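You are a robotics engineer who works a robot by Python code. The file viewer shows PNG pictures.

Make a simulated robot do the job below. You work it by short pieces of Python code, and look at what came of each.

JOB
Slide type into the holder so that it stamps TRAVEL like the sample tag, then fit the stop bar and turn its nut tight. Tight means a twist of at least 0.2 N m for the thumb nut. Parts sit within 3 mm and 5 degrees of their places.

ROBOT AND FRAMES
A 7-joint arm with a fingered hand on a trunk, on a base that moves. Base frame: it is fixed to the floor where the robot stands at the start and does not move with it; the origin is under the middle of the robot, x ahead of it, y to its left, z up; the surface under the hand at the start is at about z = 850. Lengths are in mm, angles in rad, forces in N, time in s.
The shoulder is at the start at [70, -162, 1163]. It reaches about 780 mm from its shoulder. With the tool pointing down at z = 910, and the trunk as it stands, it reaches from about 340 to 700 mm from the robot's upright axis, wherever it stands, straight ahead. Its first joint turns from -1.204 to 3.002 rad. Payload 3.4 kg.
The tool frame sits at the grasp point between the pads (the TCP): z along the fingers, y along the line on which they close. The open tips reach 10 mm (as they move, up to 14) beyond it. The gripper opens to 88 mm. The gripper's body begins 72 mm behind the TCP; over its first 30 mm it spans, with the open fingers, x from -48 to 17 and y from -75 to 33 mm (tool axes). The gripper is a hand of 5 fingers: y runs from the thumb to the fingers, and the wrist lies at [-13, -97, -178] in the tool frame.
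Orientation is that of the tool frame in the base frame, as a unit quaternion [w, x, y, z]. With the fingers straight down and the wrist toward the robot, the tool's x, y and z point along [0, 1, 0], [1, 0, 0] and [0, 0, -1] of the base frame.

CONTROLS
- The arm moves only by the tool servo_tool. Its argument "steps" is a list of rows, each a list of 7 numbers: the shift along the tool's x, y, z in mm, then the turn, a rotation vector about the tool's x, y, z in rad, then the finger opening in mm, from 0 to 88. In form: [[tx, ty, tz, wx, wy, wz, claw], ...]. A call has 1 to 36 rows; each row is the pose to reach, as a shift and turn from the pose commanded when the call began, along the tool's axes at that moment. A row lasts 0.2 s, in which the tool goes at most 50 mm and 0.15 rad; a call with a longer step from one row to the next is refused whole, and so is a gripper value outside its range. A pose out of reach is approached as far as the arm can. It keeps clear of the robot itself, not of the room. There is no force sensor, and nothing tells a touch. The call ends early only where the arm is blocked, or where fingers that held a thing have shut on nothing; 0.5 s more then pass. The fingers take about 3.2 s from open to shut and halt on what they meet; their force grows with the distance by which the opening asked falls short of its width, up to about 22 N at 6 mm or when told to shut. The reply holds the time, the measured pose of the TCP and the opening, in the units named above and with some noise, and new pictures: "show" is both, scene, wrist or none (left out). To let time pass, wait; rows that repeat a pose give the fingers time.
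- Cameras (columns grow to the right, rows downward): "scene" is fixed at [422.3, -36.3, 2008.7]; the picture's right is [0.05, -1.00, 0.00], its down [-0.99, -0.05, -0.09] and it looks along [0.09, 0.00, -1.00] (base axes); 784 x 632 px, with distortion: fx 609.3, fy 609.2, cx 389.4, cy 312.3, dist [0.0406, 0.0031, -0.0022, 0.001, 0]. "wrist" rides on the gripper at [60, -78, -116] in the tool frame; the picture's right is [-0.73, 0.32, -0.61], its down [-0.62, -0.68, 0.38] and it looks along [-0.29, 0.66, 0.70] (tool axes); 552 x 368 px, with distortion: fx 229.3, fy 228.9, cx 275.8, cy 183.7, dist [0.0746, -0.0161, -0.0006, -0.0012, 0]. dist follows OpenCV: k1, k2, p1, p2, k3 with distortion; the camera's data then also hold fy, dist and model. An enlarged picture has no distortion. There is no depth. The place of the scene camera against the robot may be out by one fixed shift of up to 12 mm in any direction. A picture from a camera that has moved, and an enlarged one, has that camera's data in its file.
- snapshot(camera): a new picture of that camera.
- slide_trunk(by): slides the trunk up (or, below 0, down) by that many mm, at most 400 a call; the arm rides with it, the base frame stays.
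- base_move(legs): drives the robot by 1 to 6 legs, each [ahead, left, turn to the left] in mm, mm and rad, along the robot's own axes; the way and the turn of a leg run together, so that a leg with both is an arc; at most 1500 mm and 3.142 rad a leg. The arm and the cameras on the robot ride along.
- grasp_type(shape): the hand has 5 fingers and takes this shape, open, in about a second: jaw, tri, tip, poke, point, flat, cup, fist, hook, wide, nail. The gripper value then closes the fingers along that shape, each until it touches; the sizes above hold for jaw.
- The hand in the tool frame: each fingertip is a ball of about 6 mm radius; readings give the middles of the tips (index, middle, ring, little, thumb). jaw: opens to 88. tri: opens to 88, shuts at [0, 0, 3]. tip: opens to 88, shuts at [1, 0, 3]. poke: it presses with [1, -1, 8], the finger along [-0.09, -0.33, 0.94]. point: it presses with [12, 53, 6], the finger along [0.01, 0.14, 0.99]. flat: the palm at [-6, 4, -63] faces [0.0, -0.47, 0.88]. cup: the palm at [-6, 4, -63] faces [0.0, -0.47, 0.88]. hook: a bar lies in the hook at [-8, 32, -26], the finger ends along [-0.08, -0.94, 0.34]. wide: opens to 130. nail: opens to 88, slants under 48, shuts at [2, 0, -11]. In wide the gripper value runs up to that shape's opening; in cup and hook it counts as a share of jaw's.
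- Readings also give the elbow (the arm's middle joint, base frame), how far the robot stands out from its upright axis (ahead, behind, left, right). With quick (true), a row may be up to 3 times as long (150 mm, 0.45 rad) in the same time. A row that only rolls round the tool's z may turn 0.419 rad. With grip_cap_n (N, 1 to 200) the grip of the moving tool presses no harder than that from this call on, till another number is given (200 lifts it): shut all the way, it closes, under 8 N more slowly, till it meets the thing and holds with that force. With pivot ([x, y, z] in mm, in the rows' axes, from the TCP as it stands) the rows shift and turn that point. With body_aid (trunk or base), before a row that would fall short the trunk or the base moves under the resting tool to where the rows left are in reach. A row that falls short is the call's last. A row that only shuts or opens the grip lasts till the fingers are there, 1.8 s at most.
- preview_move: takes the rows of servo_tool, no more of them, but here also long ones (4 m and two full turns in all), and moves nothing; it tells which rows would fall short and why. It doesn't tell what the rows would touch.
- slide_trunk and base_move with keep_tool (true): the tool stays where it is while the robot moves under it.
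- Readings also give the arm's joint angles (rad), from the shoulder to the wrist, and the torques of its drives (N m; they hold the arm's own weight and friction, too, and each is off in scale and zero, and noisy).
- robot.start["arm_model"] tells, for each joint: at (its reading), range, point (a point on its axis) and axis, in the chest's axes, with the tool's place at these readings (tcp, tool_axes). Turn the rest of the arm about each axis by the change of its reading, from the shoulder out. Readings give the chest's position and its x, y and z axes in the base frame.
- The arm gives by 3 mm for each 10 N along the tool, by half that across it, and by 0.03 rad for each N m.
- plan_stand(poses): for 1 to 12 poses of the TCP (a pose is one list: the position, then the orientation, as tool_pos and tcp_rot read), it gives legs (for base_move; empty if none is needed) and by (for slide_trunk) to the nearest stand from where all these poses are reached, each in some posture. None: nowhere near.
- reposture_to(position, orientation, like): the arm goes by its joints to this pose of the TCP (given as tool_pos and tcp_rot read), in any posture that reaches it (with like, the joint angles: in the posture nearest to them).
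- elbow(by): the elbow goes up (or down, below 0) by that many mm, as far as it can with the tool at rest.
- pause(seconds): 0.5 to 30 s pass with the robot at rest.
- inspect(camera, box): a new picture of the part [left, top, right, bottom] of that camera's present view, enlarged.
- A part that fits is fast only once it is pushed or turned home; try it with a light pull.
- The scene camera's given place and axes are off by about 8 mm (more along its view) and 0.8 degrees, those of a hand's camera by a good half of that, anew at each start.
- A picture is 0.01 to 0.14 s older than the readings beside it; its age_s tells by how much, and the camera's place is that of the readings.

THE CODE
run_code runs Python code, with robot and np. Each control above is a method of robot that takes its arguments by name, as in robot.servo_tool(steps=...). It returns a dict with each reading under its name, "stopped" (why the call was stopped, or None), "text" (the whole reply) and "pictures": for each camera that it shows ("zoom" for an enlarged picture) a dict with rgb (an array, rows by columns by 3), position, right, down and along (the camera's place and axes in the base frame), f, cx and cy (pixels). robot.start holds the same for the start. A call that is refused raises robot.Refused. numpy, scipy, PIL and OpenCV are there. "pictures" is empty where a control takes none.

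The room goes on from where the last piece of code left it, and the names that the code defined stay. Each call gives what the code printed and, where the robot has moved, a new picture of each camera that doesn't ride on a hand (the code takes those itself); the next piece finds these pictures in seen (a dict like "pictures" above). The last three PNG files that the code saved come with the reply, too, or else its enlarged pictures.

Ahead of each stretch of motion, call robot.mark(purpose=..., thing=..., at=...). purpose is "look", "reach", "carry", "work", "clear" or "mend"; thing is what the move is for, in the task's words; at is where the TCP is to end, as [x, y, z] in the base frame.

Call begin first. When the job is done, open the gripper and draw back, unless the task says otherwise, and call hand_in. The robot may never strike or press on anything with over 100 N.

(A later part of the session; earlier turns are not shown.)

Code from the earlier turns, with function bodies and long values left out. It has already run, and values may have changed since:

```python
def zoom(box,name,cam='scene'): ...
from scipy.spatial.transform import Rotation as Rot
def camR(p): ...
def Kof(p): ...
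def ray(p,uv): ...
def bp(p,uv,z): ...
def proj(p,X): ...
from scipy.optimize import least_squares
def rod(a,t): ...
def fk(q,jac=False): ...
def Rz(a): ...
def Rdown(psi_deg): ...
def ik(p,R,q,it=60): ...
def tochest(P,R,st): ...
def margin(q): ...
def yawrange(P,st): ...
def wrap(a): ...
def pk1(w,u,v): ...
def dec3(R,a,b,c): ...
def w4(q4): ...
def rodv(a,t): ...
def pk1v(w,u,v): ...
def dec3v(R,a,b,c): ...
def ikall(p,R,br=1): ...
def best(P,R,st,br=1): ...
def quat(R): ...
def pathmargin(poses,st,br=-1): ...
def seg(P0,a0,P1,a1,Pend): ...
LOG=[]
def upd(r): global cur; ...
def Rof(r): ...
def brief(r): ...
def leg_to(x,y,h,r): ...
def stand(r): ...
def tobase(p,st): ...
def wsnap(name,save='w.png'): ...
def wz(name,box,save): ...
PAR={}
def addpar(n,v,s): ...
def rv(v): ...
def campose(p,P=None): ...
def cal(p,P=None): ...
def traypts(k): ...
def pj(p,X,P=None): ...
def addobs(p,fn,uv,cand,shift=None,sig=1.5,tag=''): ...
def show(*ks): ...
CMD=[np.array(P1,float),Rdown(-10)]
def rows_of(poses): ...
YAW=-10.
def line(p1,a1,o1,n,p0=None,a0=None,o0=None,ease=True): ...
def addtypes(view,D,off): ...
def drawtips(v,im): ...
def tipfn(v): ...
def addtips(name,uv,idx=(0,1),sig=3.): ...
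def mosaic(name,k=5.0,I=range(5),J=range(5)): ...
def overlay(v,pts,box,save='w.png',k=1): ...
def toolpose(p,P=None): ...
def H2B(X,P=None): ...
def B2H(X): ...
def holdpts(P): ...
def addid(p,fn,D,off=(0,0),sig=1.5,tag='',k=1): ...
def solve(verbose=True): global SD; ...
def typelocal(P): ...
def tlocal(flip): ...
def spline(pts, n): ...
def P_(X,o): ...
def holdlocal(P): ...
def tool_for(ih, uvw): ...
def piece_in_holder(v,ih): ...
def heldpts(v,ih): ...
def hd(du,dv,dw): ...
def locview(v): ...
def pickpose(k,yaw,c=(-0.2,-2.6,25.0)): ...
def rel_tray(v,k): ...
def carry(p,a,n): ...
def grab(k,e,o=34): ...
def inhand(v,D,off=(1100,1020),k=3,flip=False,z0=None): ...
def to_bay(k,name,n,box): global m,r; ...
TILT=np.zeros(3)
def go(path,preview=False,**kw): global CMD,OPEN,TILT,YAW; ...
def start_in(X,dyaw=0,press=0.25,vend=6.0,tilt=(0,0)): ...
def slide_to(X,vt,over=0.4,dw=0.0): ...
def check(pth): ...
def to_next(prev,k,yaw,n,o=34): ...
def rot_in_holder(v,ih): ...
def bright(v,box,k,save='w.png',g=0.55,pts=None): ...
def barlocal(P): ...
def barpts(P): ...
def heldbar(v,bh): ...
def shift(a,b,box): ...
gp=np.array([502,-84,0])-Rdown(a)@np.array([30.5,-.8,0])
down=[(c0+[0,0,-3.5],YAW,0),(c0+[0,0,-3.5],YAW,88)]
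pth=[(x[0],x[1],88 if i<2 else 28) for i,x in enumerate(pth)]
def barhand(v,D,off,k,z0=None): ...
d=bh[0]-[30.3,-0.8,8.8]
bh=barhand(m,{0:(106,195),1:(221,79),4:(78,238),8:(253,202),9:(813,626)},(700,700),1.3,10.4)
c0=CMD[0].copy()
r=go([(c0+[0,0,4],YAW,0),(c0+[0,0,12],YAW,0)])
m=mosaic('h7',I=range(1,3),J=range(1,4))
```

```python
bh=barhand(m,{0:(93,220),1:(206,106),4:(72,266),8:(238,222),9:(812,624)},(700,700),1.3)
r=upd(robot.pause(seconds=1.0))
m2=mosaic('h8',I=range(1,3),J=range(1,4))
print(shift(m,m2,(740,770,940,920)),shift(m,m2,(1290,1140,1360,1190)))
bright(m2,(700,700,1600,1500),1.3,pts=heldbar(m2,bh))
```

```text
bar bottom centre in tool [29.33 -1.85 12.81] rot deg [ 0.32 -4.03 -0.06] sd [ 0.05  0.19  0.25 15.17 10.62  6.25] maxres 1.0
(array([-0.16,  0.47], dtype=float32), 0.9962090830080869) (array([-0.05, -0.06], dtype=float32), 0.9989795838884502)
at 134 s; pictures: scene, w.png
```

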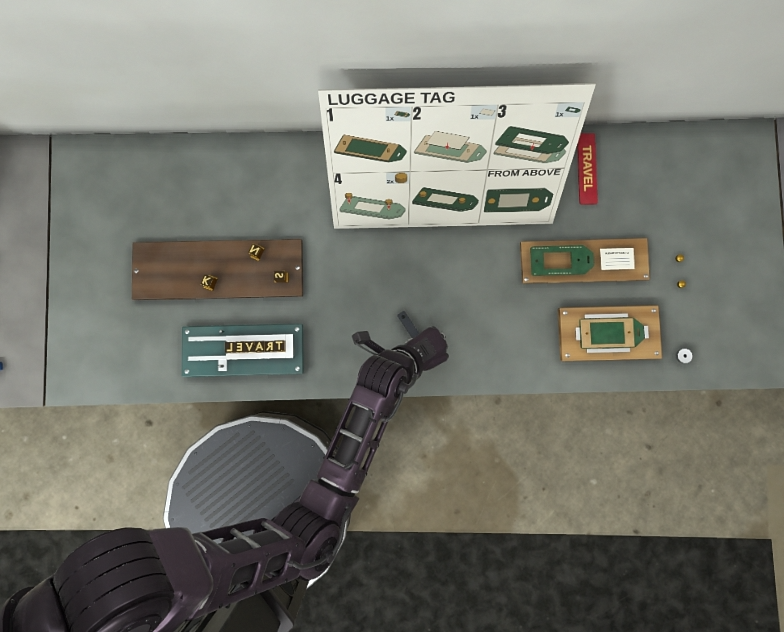

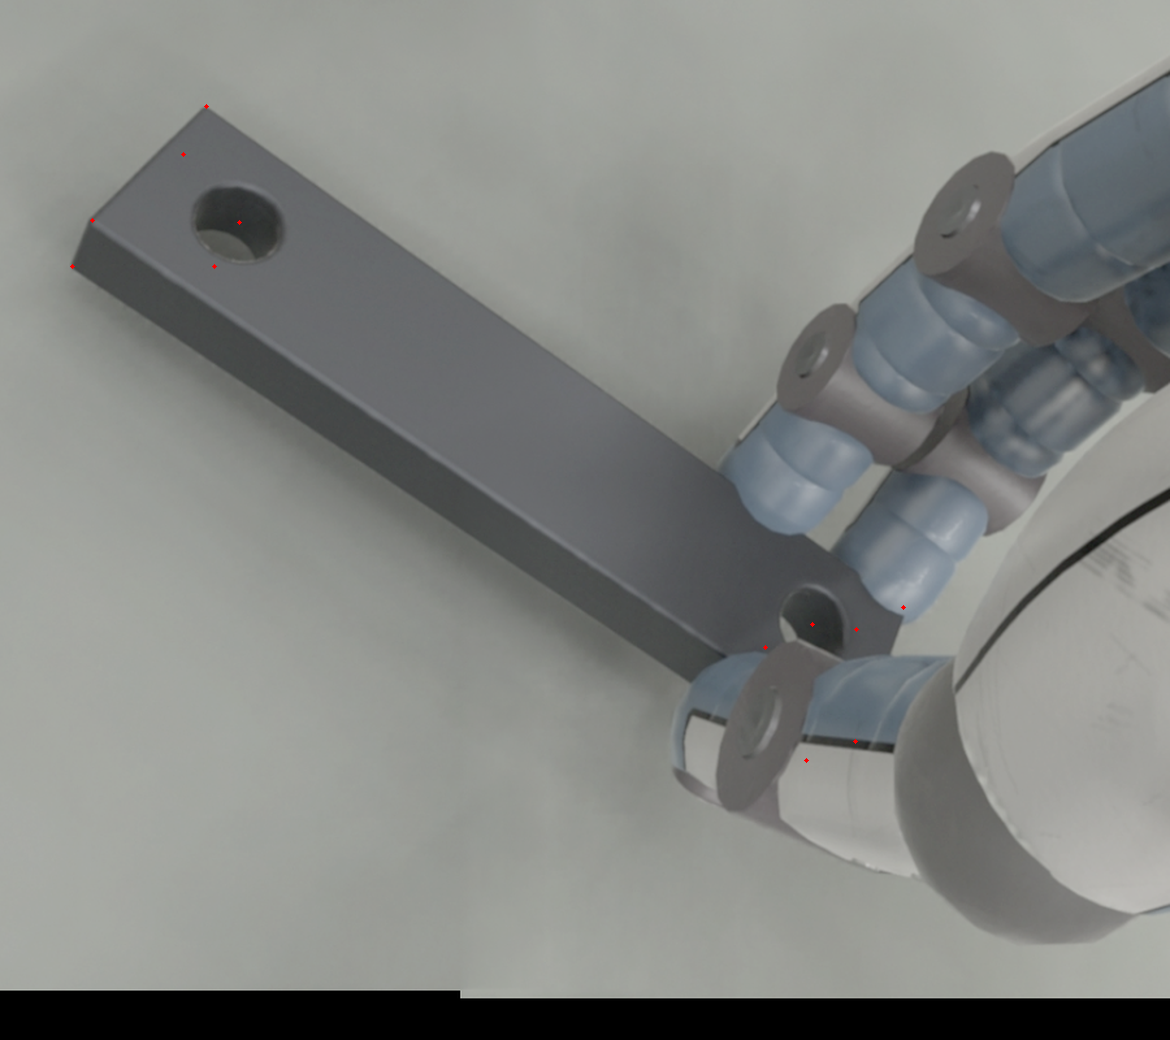

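```python
def split(R,near):
    from scipy.optimize import minimize_scalar
    f=lambda a:abs(Rot.from_matrix(R@Rdown(a).T).as_rotvec()[2])
    a=minimize_scalar(f,bounds=(near-30,near+30),method='bounded').x
    return a,Rot.from_matrix(R@Rdown(a).T).as_rotvec()*1e3
pa=H2B([*PAR['pin'][:2],0]); ps=H2B([*PAR['pin'][2:4],0]); print(pa,ps)
RB=Rz(np.arctan2(*(ps-pa)[1::-1]))
def tool_for_bar(bh,h):
    R=RB@bh[1].T; a,T=split(R,93.6); return (pa+ps)/2+[0,0,h]-R@bh[0],a,T
p,a,T=tool_for_bar(bh,33); print(p,a,T)
c0=CMD[0].copy(); d=a-YAW
X=spline([(c0[0],c0[1]+3,900,YAW+.02*d),(c0[0]+5,-40,930,YAW+.2*d),(490,120,932,YAW+.65*d),(p[0],p[1],928,a),(*p,a)],25)
pth=[(x[:3],x[3],0,T*min(1,max(0,(i-8)/12))) for i,x in enumerate(X)]
if check(pth+[(p-[0,0,30],a,0,T)]):
    r=go(pth); print(r['fingertips'])
    m=mosaic('i1',I=range(0,3),J=range(1,5))
    bright(m,(600,600,1600,1600),1.2,pts=np.vstack([holdpts(PAR),heldbar(m,bh)[[0,1,4,8,9]]]),g=0.7)
```

```text
[485.59 269.66 863.56] [421.6  265.72 863.56]
[483.6  271.29 907.28] 93.463177044666 [ 1.25 70.59  0.  ]
26 rows; max step 30.0 0.124
every row is in reach
stop None pos [482.3, 271.5, 908.0] yaw 93.31 z [-0.07, 0.004, -0.998] open 6.7 q [-0.375, 0.913, 0.059, 1.696, 1.52, -0.988, -1.094] base [21.3, 308.8, 0.711] chest z 1354.6
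   err [-1.3   0.21  0.72] [ 2.55 -0.42 -2.49]
[[8.6, 9.6, 3.3], [-7.8, 10.3, 3.6], [-20.7, -2.7, -55.2], [-30.6, -4.2, -60.3], [-1.3, -13.5, 3.2]]
at 140 s; pictures: scene, w.png
```

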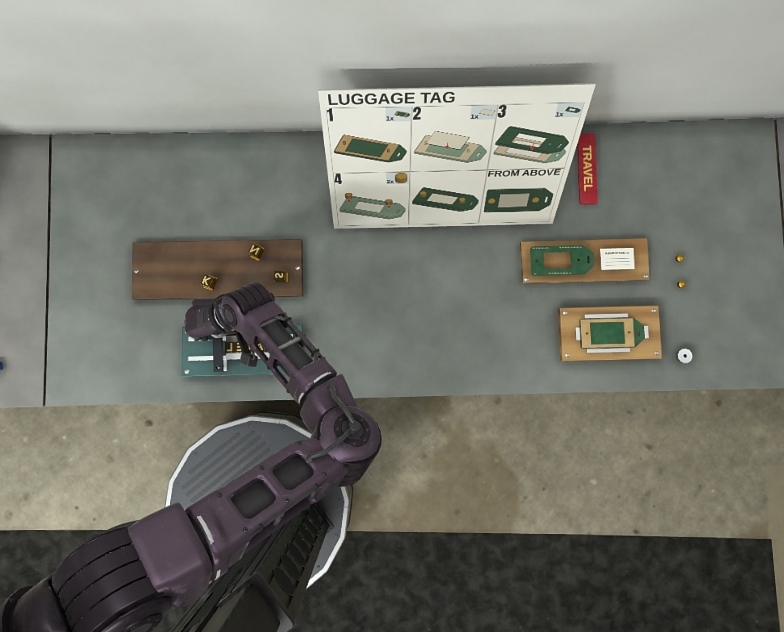

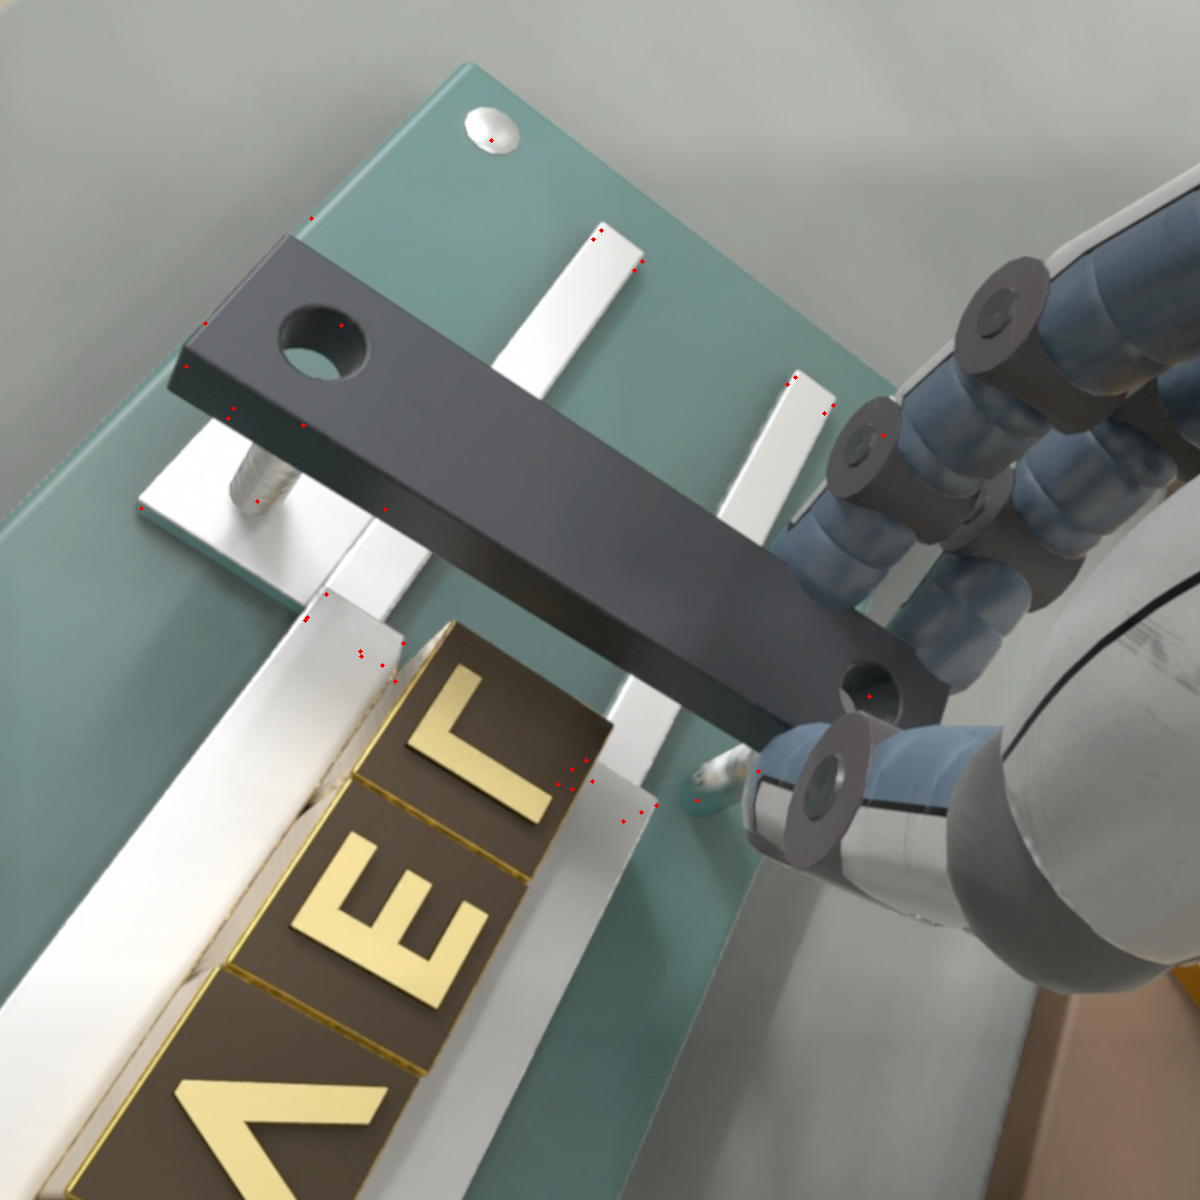

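```python
addid(m,holdpts,{19:(492.5,130),3:(602,222),2:(643,254),1:(797,370),0:(836,400),9:(326,588),8:(404,637),7:(396,675),4:(658,802),37:(139,501)},(600,600),k=1.2,tag='i1',sig=1.2)
locview(m)
DB={0:(184,346),1:(288,235),4:(168,388),8:(324,342),9:(872,693)}
bh=barhand(m,DB,(600,600),1.2)
print(B2H(heldbar(m,bh))[[10,11,4,5]],PAR['pin'],toolpose(m)[0]-CMD[0])
pz=zoom([195,335,245,380],'z1.png')
overlay(pz,np.vstack([heldbar(m,bh)[[0,1,4,8]],holdpts(PAR)[[3,2,19,36,37,9]]]),(0,0,784,636),'z1.png',1.5)
bright(m,(700,770,1000,1130),3,pts=heldbar(m,bh),g=0.6)
```

```text
vi1 [ 0.3   0.1  -1.41 -1.47 -3.34 -1.2 ] sd [0.14 0.15 0.36 2.7  3.21 1.35] maxres 0.8
bar bottom centre in tool [29.41 -3.11 12.44] rot deg [ 0.39 -4.89 -2.19] sd [ 0.05  0.19  0.25 15.03 10.43  6.  ] maxres 0.8
[[-35.61   7.05  32.35]
 [ 28.32   9.07  33.52]
 [-44.    -0.93  32.18]
 [-44.48  14.48  32.19]] [ 30.06   8.44 -34.06   8.57  15.82  23.96] [-1.66  0.59 -0.32]
at 140 s; pictures: z1.png, w.png
```

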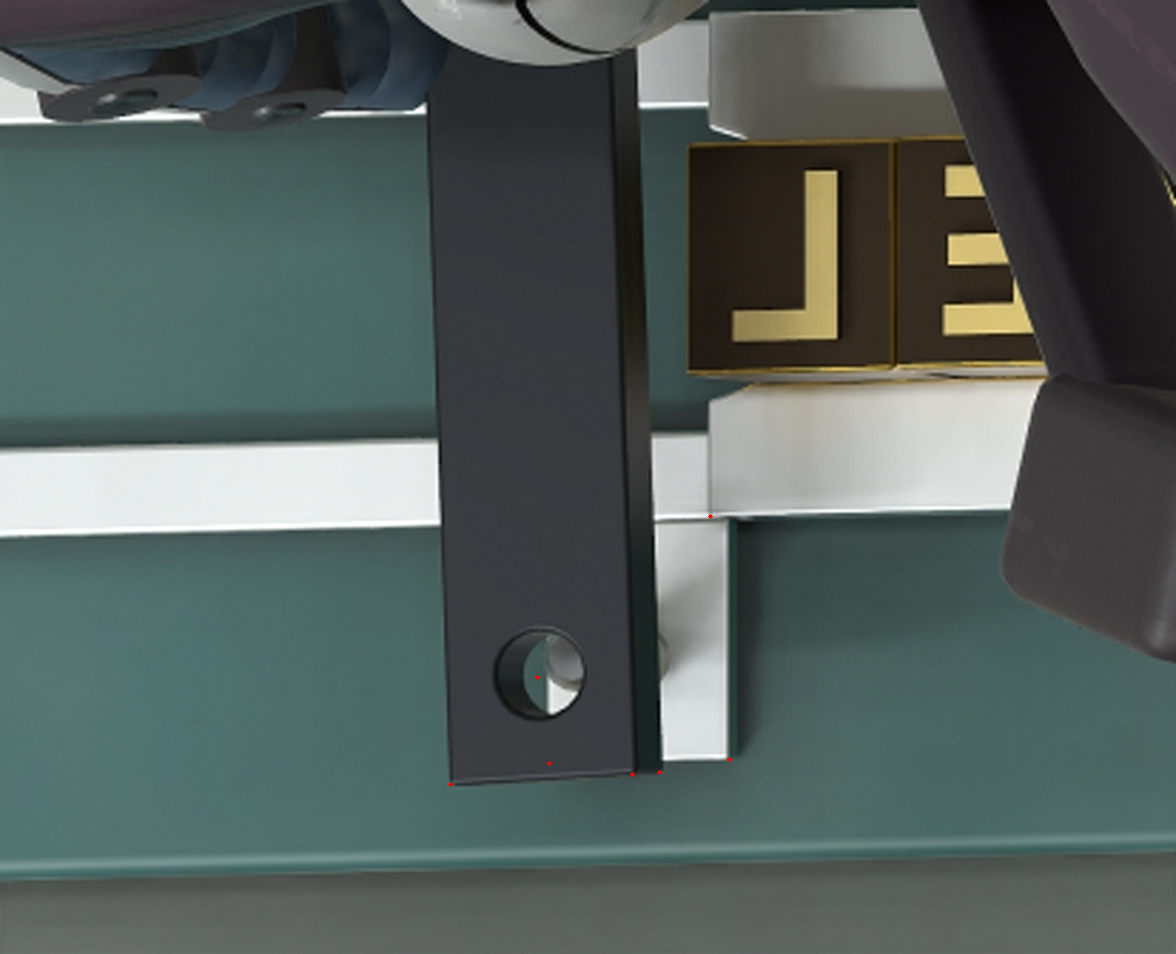

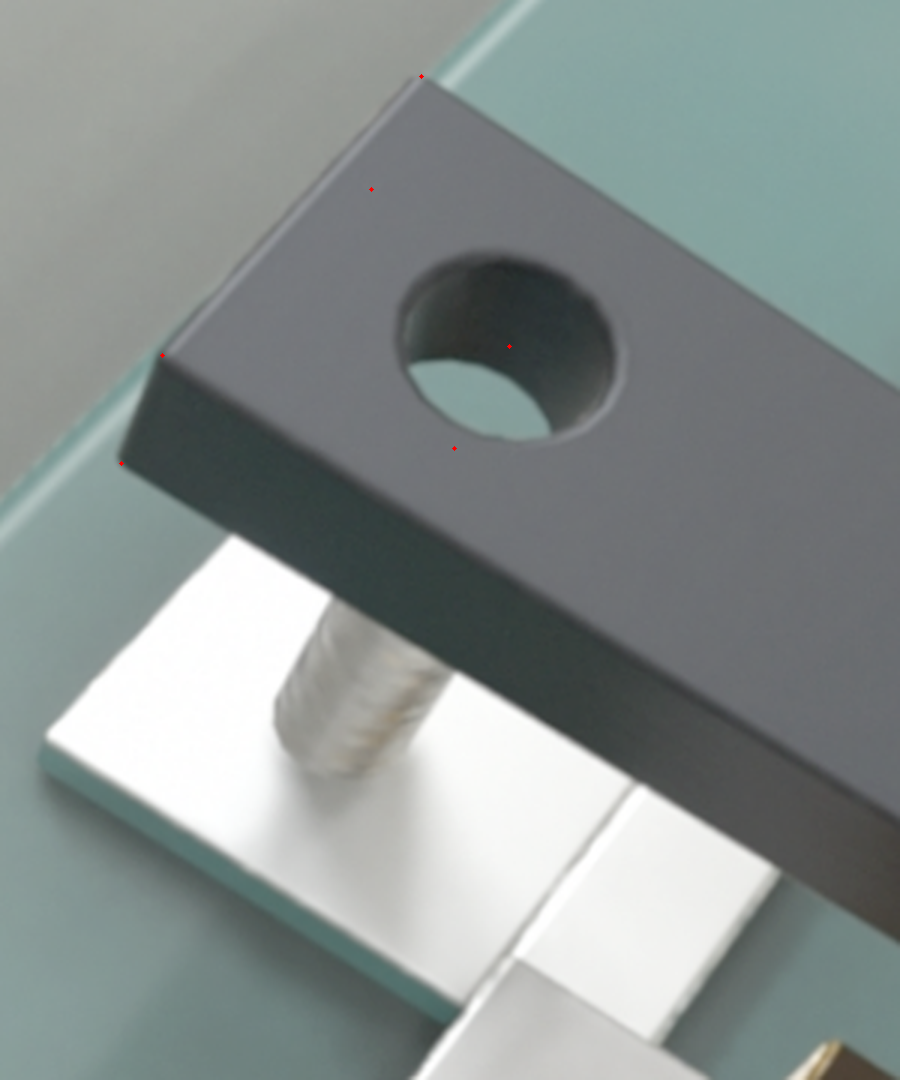

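```python
def bar_cmd(v,bh,h):
    pt,Rt=toolpose(v); Rb=Rt@bh[1]; cb=pt+Rt@bh[0]; dR=RB@Rb.T
    Rn=dR@CMD[1]; pn=CMD[0]+((pa+ps)/2+[0,0,h]-dR@Rt@bh[0])-pt
    a,T=split(Rn,93.6); return pn,a,T
p,a,T=bar_cmd(m,bh,22); print(p,a,T)
r=go([(p+[0,0,8.5],a,0,T),(p+[0,0,5],a,0,T),(p+[0,0,2],a,0,T),(p,a,0,T)]); print(r['fingertips'])
m=mosaic('i2',I=range(1,3),J=range(1,5))
bright(m,(600,600,1600,1600),1.2,pts=np.vstack([holdpts(PAR),heldbar(m,bh)[[0,1,4,8,9]]]),g=0.7)
pz=zoom([195,335,245,380],'z1.png')
overlay(pz,np.vstack([heldbar(m,bh)[[0,1,4,8]],holdpts(PAR)[[17,36,37,9]]]),(0,0,784,636),'z1.png',1.5)
```

```text
[485.54 270.86 895.79] 91.53518546031104 [ 1.82 88.85  0.  ]
stop None pos [484.5, 271.8, 895.6] yaw 91.49 z [-0.094, -0.003, -0.996] open 7.6 q [-0.342, 0.894, 0.031, 1.642, 1.517, -0.99, -1.094] base [21.3, 308.8, 0.711] chest z 1354.6
   err [-1.04  0.94 -0.19] [-5.1   5.13 -0.54]
[[7.5, 9.6, 3.5], [-8.4, 9.3, 3.2], [-20.7, -2.7, -55.2], [-30.6, -4.2, -60.3], [1.1, -12.8, 3.4]]
at 141 s; pictures: scene, w.png, z1.png
```

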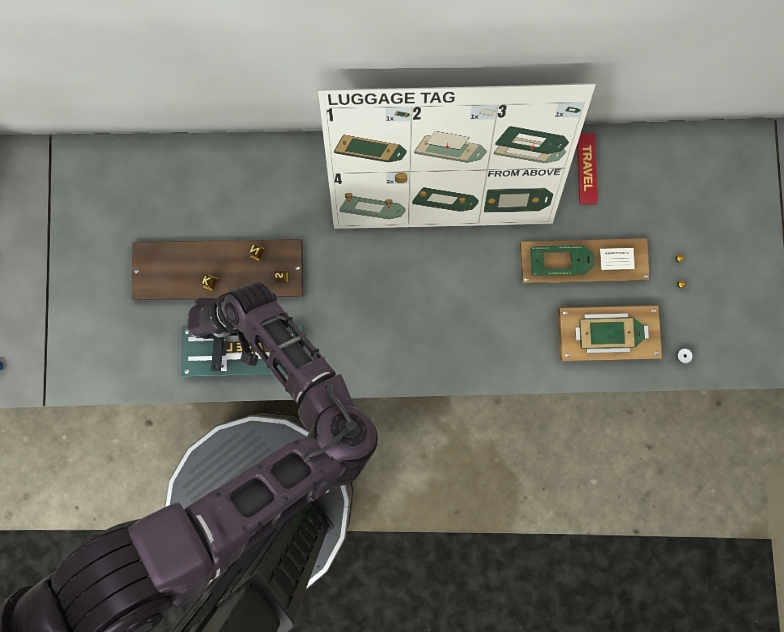

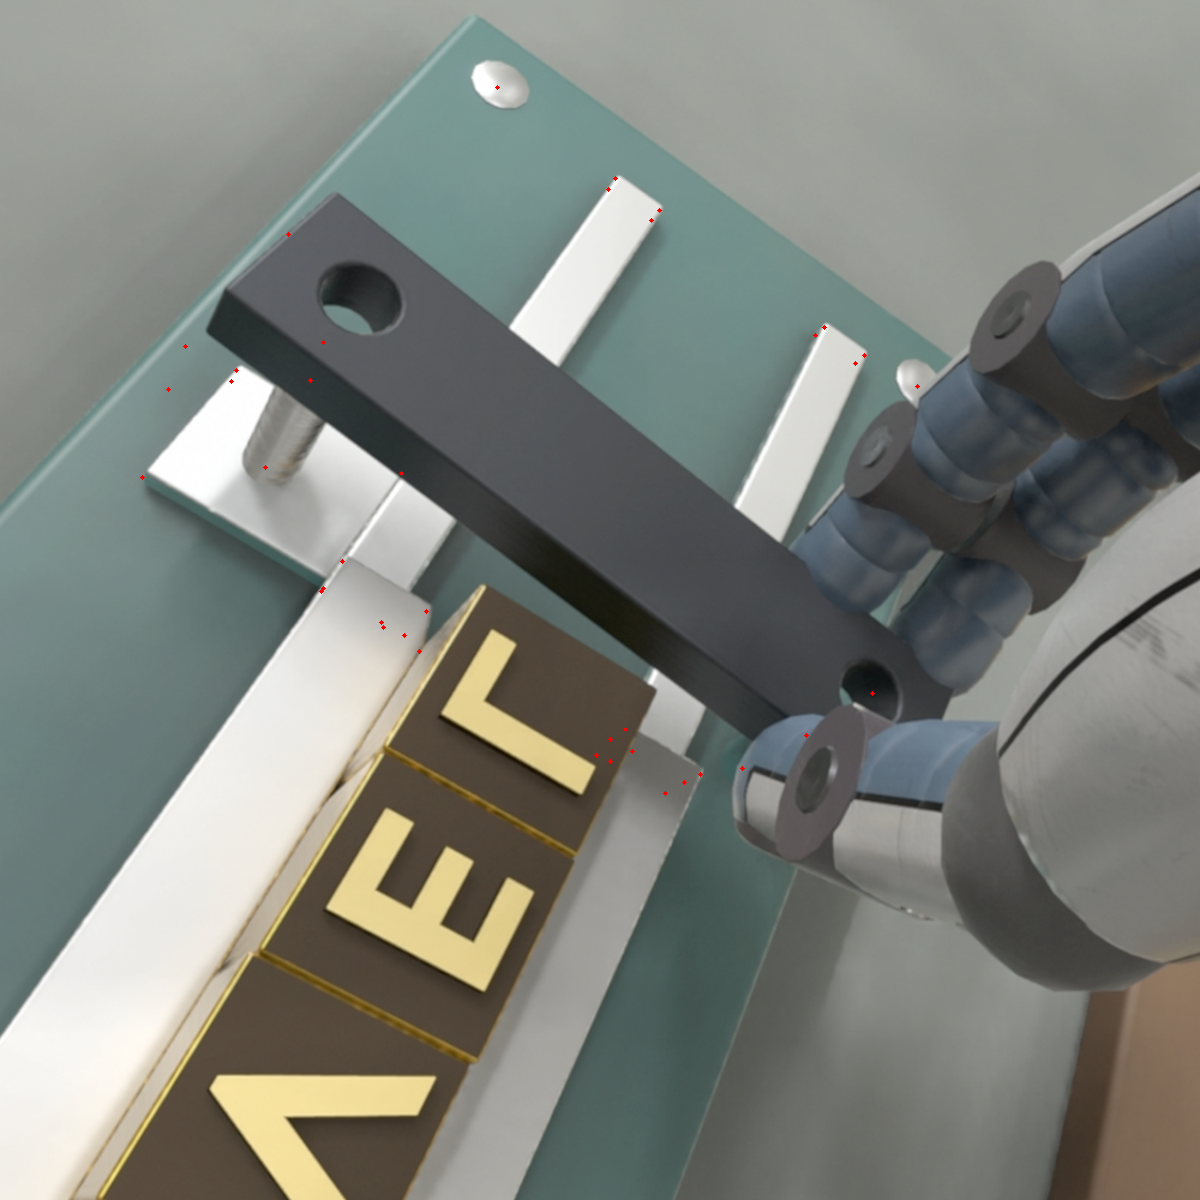

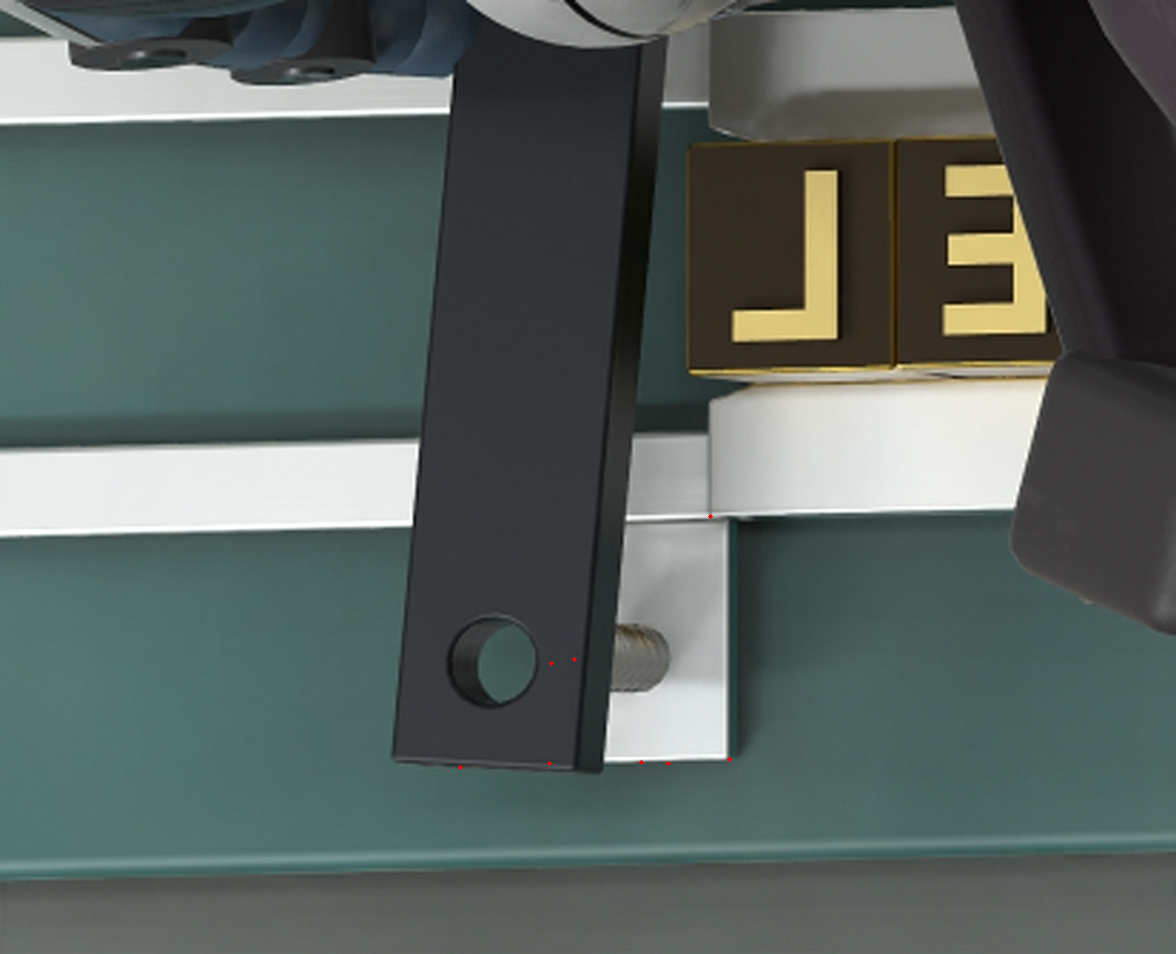

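```python
addid(m,holdpts,{19:(500.5,84),3:(618,176),2:(662,208),1:(827,323),0:(868,353),9:(349,557),8:(433,607),7:(424,647),4:(704,771),37:(148,473),36:(240,366)},(600,600),k=1.2,tag='i2',sig=1.2)
locview(m)
bh=barhand(m,{0:(227,289),1:(335,192),4:(206,331),8:(361,298),9:(872,692)},(600,600),1.2)
print(B2H(heldbar(m,bh))[[10,11,4,5]],PAR['pin'],toolpose(m)[0]-CMD[0])
p,a,T=bar_cmd(m,bh,25.3); print(p,a,T)
```

```text
vi2 [-0.25 -0.54 -0.24  0.12 -1.86 -0.42] sd [0.1  0.14 0.32 2.49 2.88 1.29] maxres 0.9
bar bottom centre in tool [29.7  -0.45 11.72] rot deg [ 0.44 -3.18  2.22] sd [ 0.05  0.2   0.24 15.09 10.69  6.54] maxres 1.1
[[-34.88  13.08  24.08]
 [ 28.86   8.25  21.79]
 [-44.07   6.05  24.46]
 [-42.91  21.42  24.31]] [ 30.06   8.44 -34.06   8.57  15.82  23.96] [-2.47  0.18 -0.34]
[486.18 270.9  899.26] 95.77451062090012 [ 7.29 53.62  0.  ]
at 141 s; pictures: none, as the robot has not moved
```

```python
robot.mark(purpose='mend',thing='stop bar',at=[485.9,270.9,897.5])
T2=np.array([5,75,0.]); p2=np.array([486.1,270.9,897.6]); a0=YAW; c0=CMD[0].copy(); T0=TILT.copy()
r=go([(p2,a0+(a-a0)*s,0,T0+(T2-T0)*s) for s in (.2,.55,.85,1)]); print(r['fingertips'])
m=mosaic('i3',I=range(1,3),J=range(1,5))
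bright(m,(600,600,1600,1600),1.2,pts=np.vstack([holdpts(PAR),heldbar(m,bh)[[0,1,4,8,9]]]),g=0.7)
pz=zoom([195,335,245,380],'z1.png')
overlay(pz,np.vstack([heldbar(m,bh)[[0,1,4,8]],holdpts(PAR)[[17,36,37,9]]]),(0,0,784,636),'z1.png',1.5)
```

```text
stop None pos [485.3, 270.3, 897.6] yaw 95.71 z [-0.072, 0.006, -0.997] open 8.0 q [-0.326, 0.899, 0.024, 1.627, 1.545, -1.019, -1.18] base [21.3, 308.8, 0.711] chest z 1354.6
   err [-0.8 -0.6  0. ] [ 1.34 -2.56 -0.72]
[[7.5, 9.6, 3.5], [-8.4, 9.3, 3.2], [-20.7, -2.7, -55.2], [-30.6, -4.2, -60.3], [-1.2, -12.8, 2.3]]
at 142 s; pictures: scene, w.png, z1.png
```

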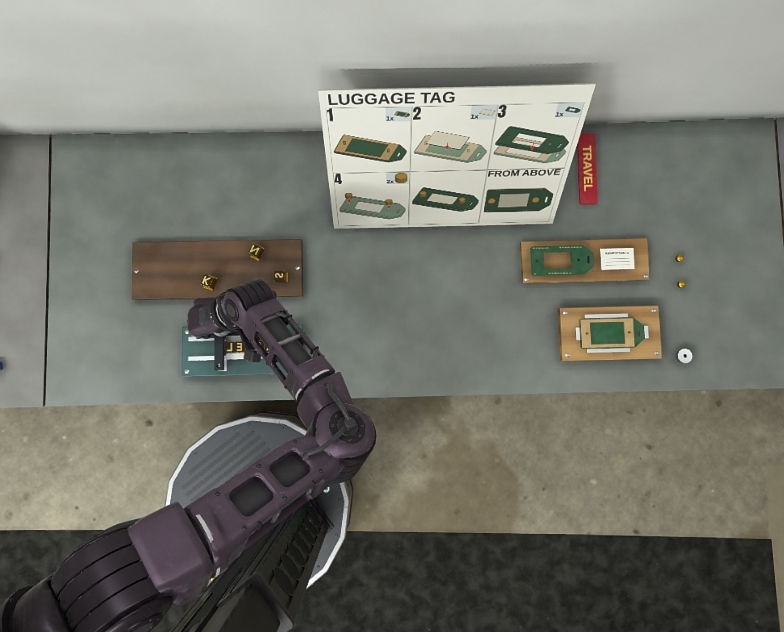

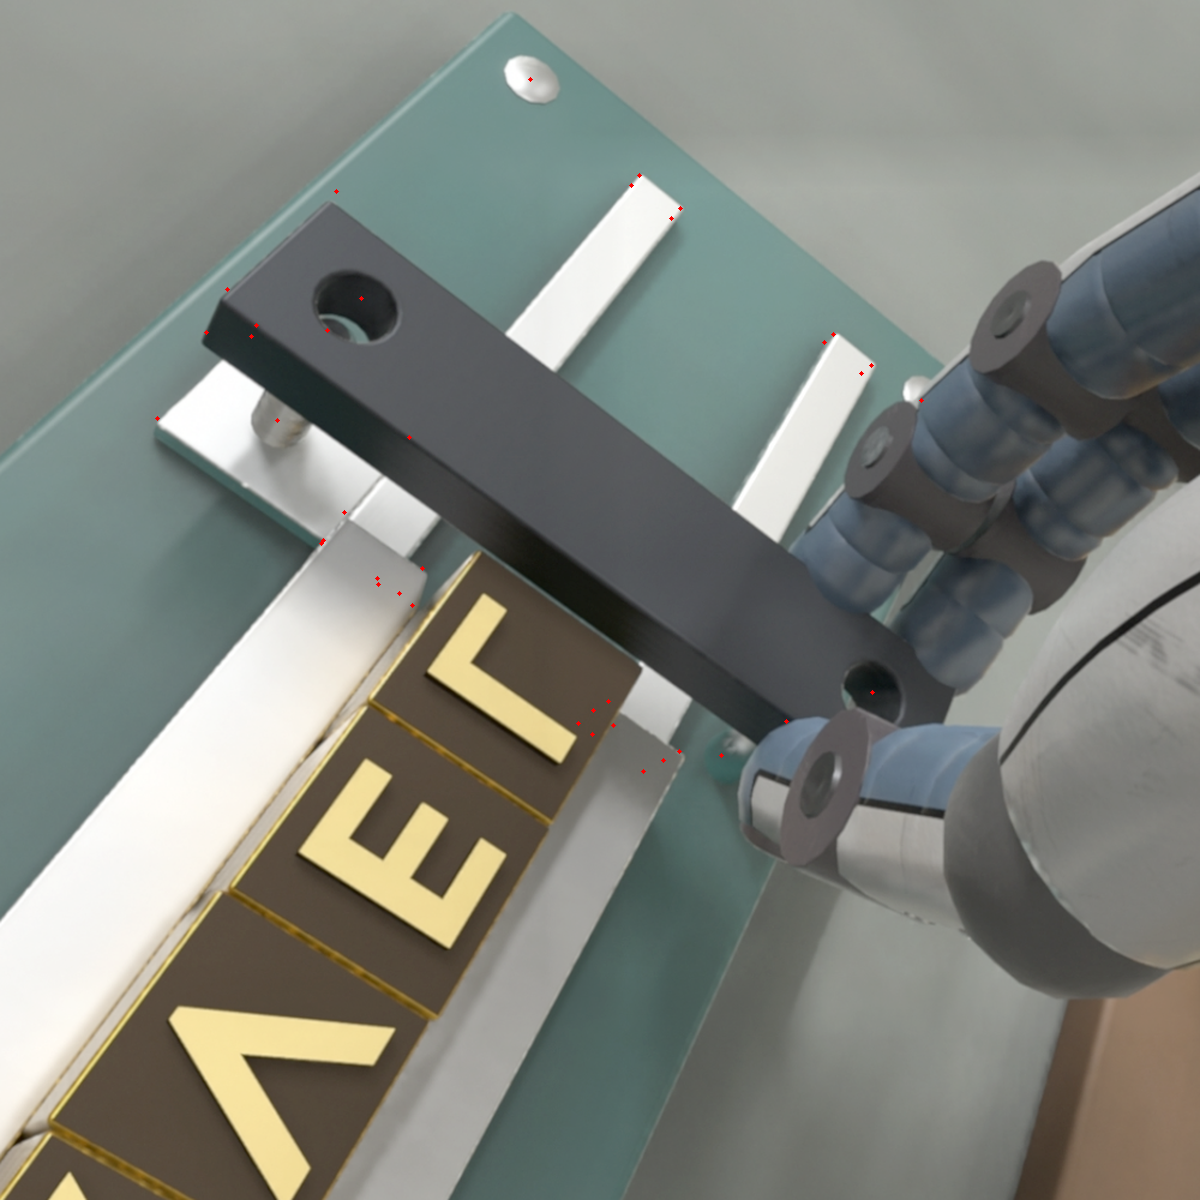

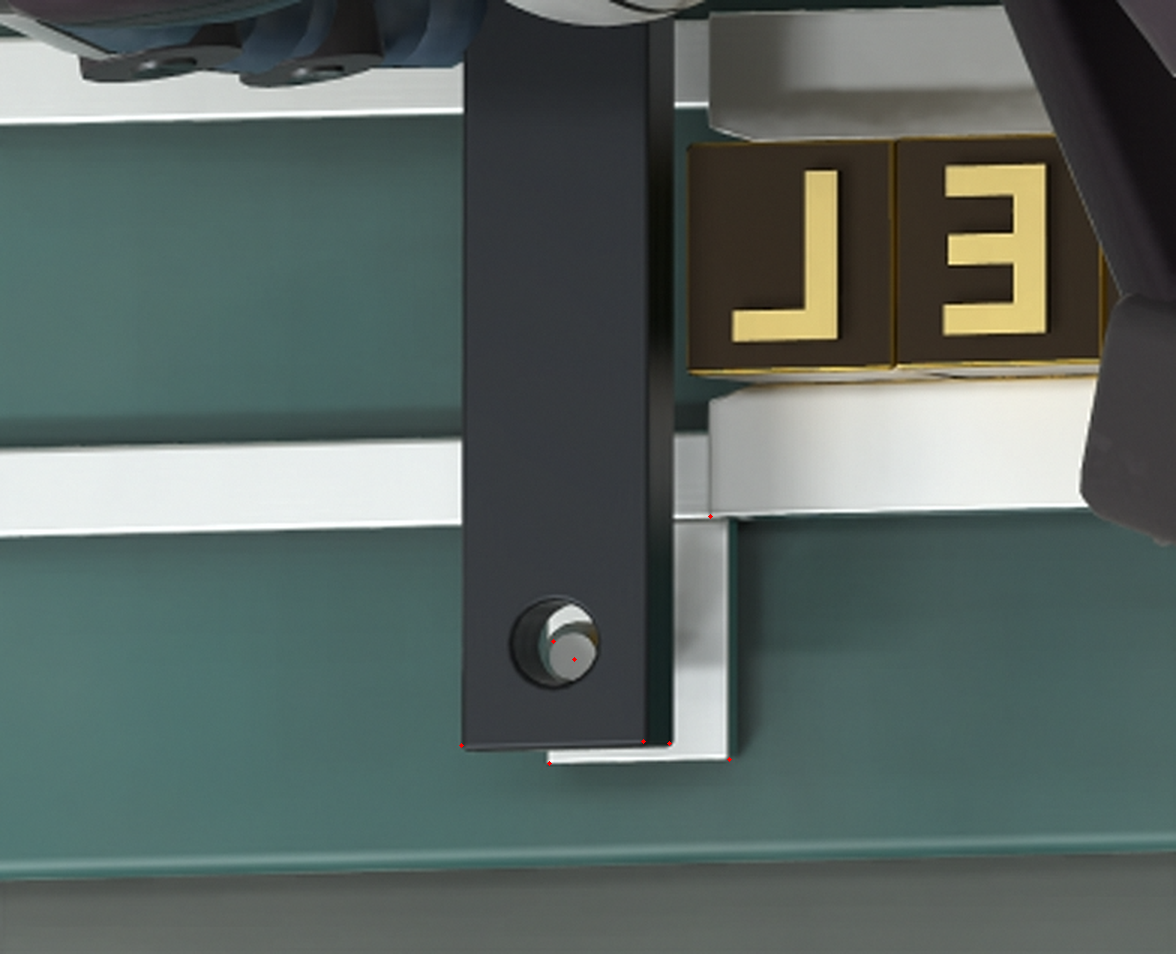

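```python
addid(m,holdpts,{19:(532,79),3:(641,176),2:(683,209),1:(836,335),0:(875,366),9:(349,520),8:(427,575),7:(416,612),4:(684,758),37:(158,424)},(600,600),k=1.2,tag='i3',sig=1.2)
locview(m)
bh=barhand(m,{0:(222,298),1:(329,201),4:(202,342),8:(355.5,307),9:(874,694)},(600,600),1.2)
print(B2H(heldbar(m,bh))[[10,11,4,5]],PAR['pin'],toolpose(m)[0]-CMD[0])
p,a,T=bar_cmd(m,bh,16.5); print(p,a,T,p-CMD[0])
if np.abs(p-CMD[0])[:2].max()<2:
    robot.mark(purpose='carry',thing='stop bar',at=[float(p[0]),float(p[1]),876.5])
    r=go([(p+[0,0,6.5],a,0,T),(p+[0,0,4.5],a,0,T),(p+[0,0,2],a,0,T),(p,a,0,T)]); print(r['fingertips'])
    m=mosaic('i4',I=range(1,3),J=range(1,5))
    bright(m,(600,600,1600,1600),1.2,pts=np.vstack([holdpts(PAR),heldbar(m,bh)[[0,1,4,8,9]]]),g=0.7)
    pz=zoom([195,335,245,380],'z1.png')
    overlay(pz,np.vstack([heldbar(m,bh)[[0,1,4,8]],holdpts(PAR)[[17,36,37,9]]]),(0,0,784,636),'z1.png',1.5)
```

```text
vi3 [-0.79  0.49 -0.65 -2.51 -2.73 -4.73] sd [0.1  0.16 0.34 2.6  3.01 1.35] maxres 1.0
bar bottom centre in tool [29.44 -1.01 11.85] rot deg [ 1.13 -4.25  2.03] sd [ 0.05  0.19  0.24 14.97 10.82  6.62] maxres 0.9
[[-33.3    7.95  23.31]
 [ 30.66   7.8   23.59]
 [-41.96   0.27  23.35]
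 [-41.92  15.68  23.18]] [ 30.06   8.44 -34.06   8.57  15.82  23.96] [-1.82  0.01 -0.81]
[485.43 271.39 890.54] 95.82134997164788 [15.83 80.15 -0.  ] [-0.67  0.49 -7.06]
stop None pos [484.6, 271.2, 890.4] yaw 95.69 z [-0.083, 0.014, -0.996] open 7.5 q [-0.309, 0.883, 0.014, 1.592, 1.559, -1.025, -1.213] base [21.3, 308.8, 0.711] chest z 1354.6
   err [-0.83 -0.19 -0.14] [-2.07  2.68 -1.38]
[[7.5, 9.6, 3.5], [-8.4, 9.3, 3.2], [-20.7, -2.7, -55.2], [-30.6, -4.2, -60.3], [-0.2, -14.3, 3.3]]
at 143 s; pictures: scene, w.png, z1.png
```

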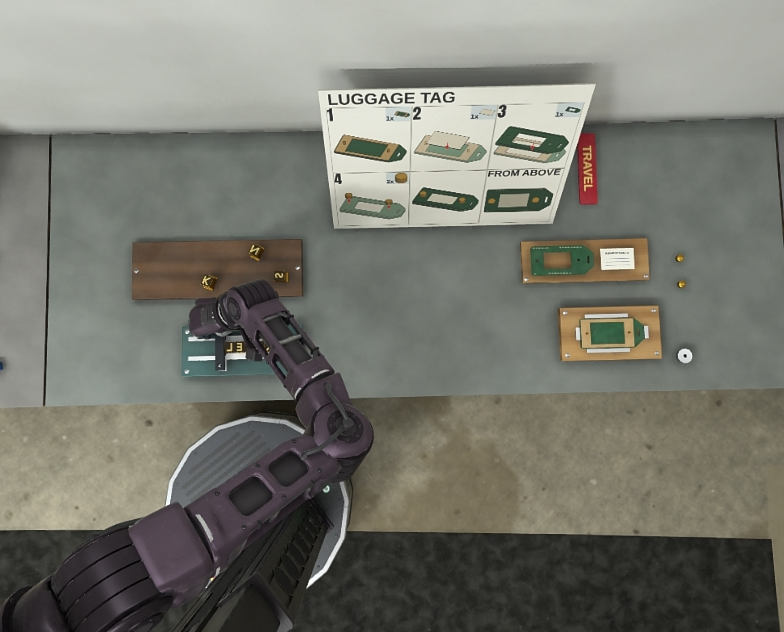

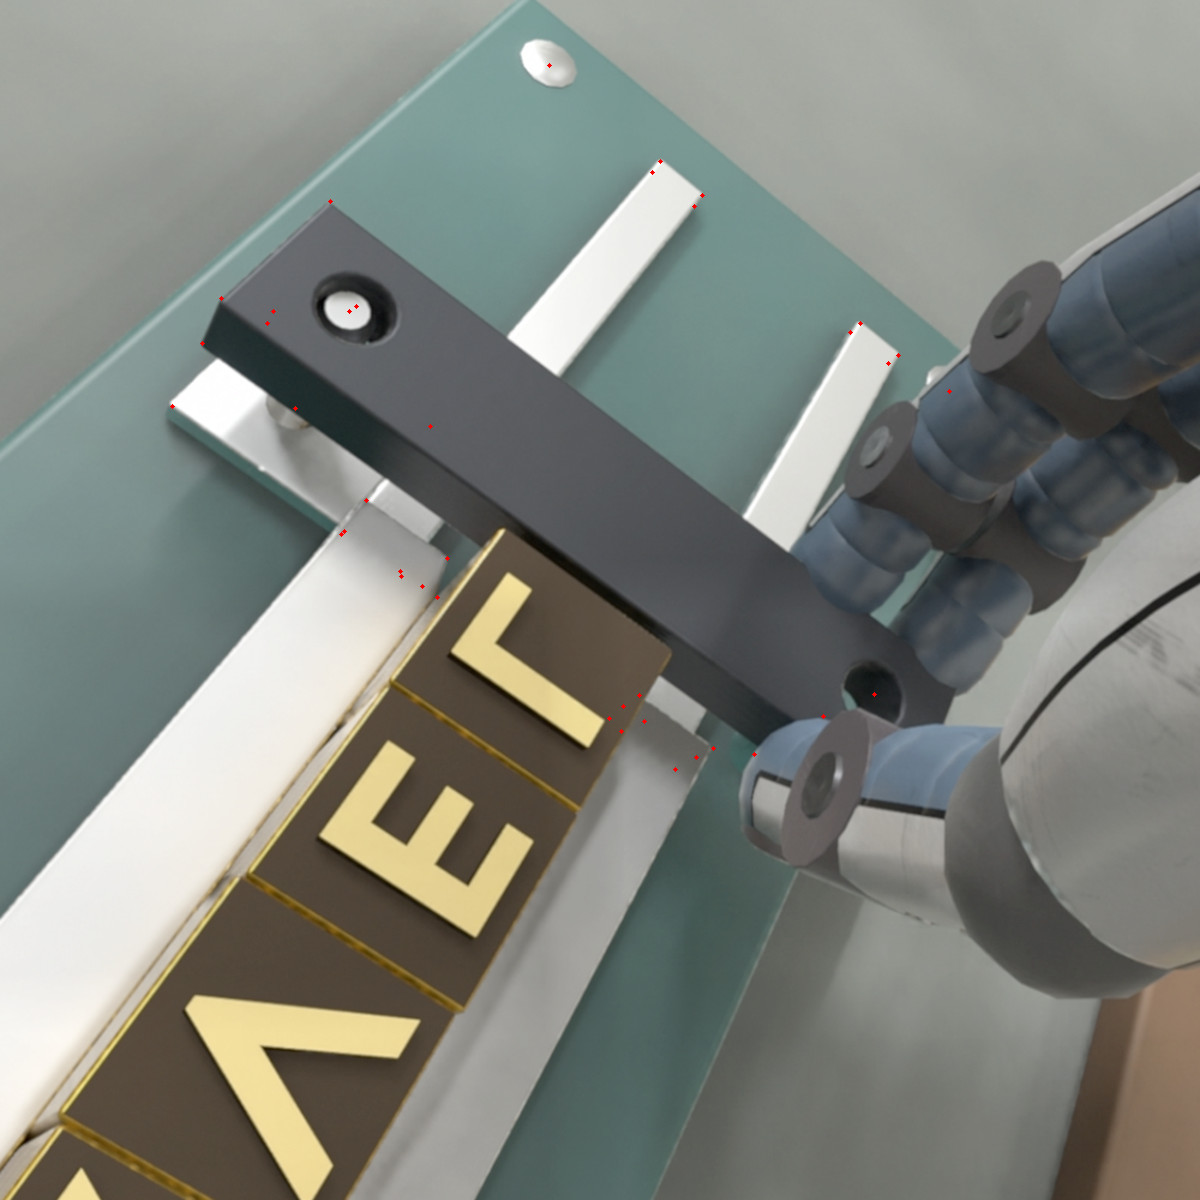

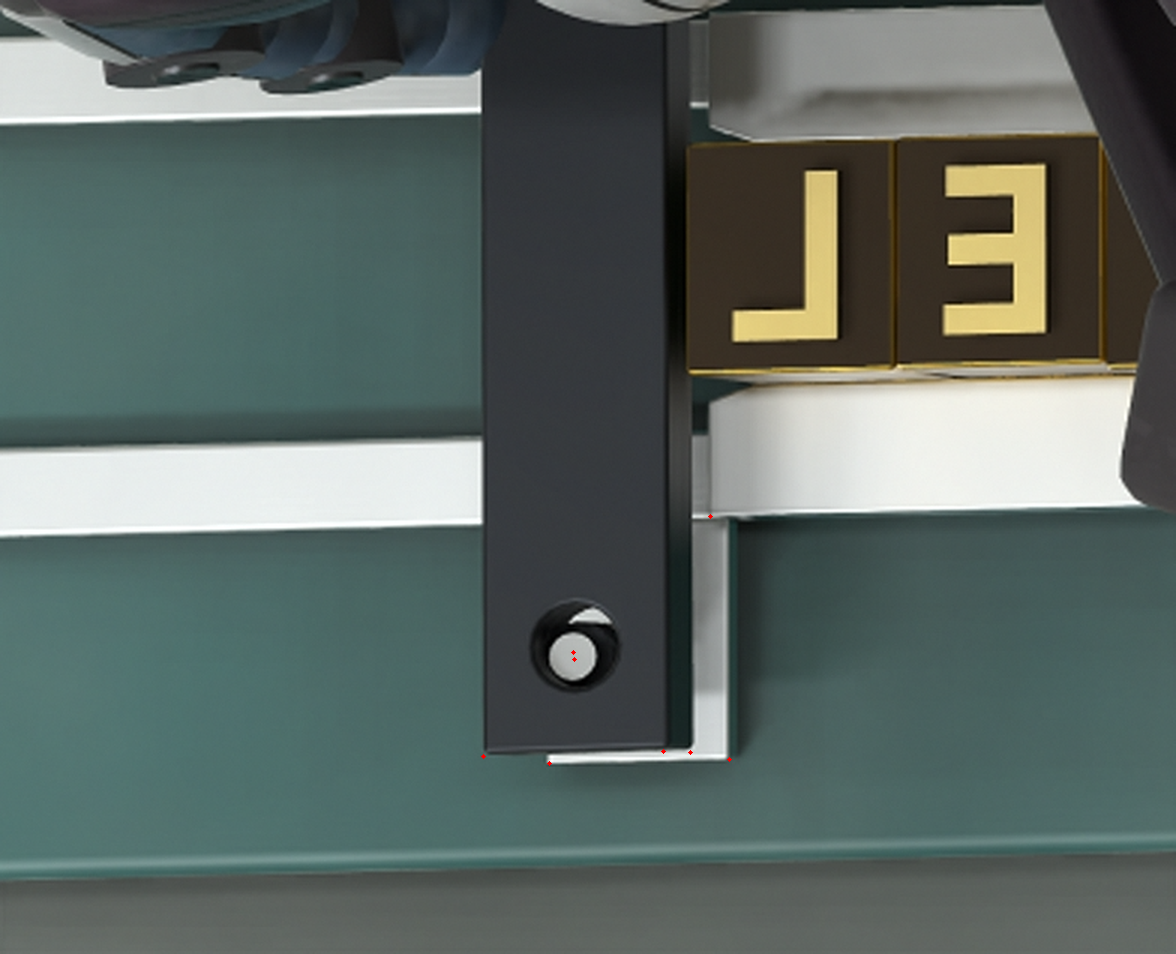

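```python
addid(m,holdpts,{19:(548.5,63),3:(660,160),2:(702,194),1:(859,322),0:(898,353),9:(364,499),8:(445,555),7:(434,595),4:(711,746),37:(168,404)},(600,600),k=1.2,tag='i4',sig=1.2)
locview(m)
bh=barhand(m,{0:(221,301),1:(328,203),4:(201,345),8:(354.5,309),9:(874,694)},(600,600),1.2)
print(B2H(heldbar(m,bh))[[10,11,4,5]],PAR['pin'],toolpose(m)[0]-CMD[0])
p,a,T=bar_cmd(m,bh,3.0); p[0]-=0.25; print(p,a,T,p-CMD[0])
if np.abs(p-CMD[0])[:2].max()<2:
    r=go([(p+[0,0,h],a,0,T) for h in (13,11,8,4.5,1.5,0)]); print(r['fingertips'],r['joint torques'],LOG[-2]['joint torques'])
    m=mosaic('i5',I=range(1,3),J=range(1,5))
    bright(m,(600,600,1600,1600),1.2,pts=np.vstack([holdpts(PAR),heldbar(m,bh)[[0,1,4,8,9]]]),g=0.7)
    pz=zoom([195,335,245,380],'z1.png')
    overlay(pz,np.vstack([heldbar(m,bh)[[0,1,4,8]],holdpts(PAR)[[17,36,37,9]]]),(0,0,784,636),'z1.png',1.5)
```

```text
vi4 [ 0.31  0.14 -0.24 -0.77  1.1   1.11] sd [0.08 0.17 0.32 2.42 2.8  1.29] maxres 0.8
bar bottom centre in tool [29.37 -1.04 11.98] rot deg [ 1.02 -4.22  1.78] sd [ 0.05  0.19  0.24 15.01 10.8   6.58] maxres 0.6
[[-33.26   7.81  17.5 ]
 [ 30.7    8.3   16.88]
 [-41.84   0.04  17.57]
 [-41.96  15.46  17.59]] [ 30.06   8.44 -34.06   8.57  15.82  23.96] [-1.07 -0.21 -0.26]
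[484.38 271.52 876.64] 95.27737218736658 [15.64 70.24 -0.  ] [ -1.05   0.13 -13.9 ]
stop None pos [484.3, 272.4, 876.4] yaw 95.23 z [-0.071, 0.017, -0.997] open 7.6 q [-0.297, 0.853, -0.002, 1.557, 1.541, -1.002, -1.241] base [21.3, 308.8, 0.711] chest z 1354.7
   err [-0.08  0.88 -0.24] [ 1.12  0.65 -0.02]
[[7.3, 9.0, 3.3], [-8.4, 9.3, 3.2], [-20.7, -2.7, -55.2], [-30.6, -4.2, -60.3], [-0.6, -14.3, 2.8]] [3.96, 6.3, 3.27, 1.13, 0.28, 0.11, 0.08] [4.27, 7.21, 4.38, 0.89, 0.35, 0.26, 0.04]
at 144 s; pictures: scene, w.png, z1.png
```

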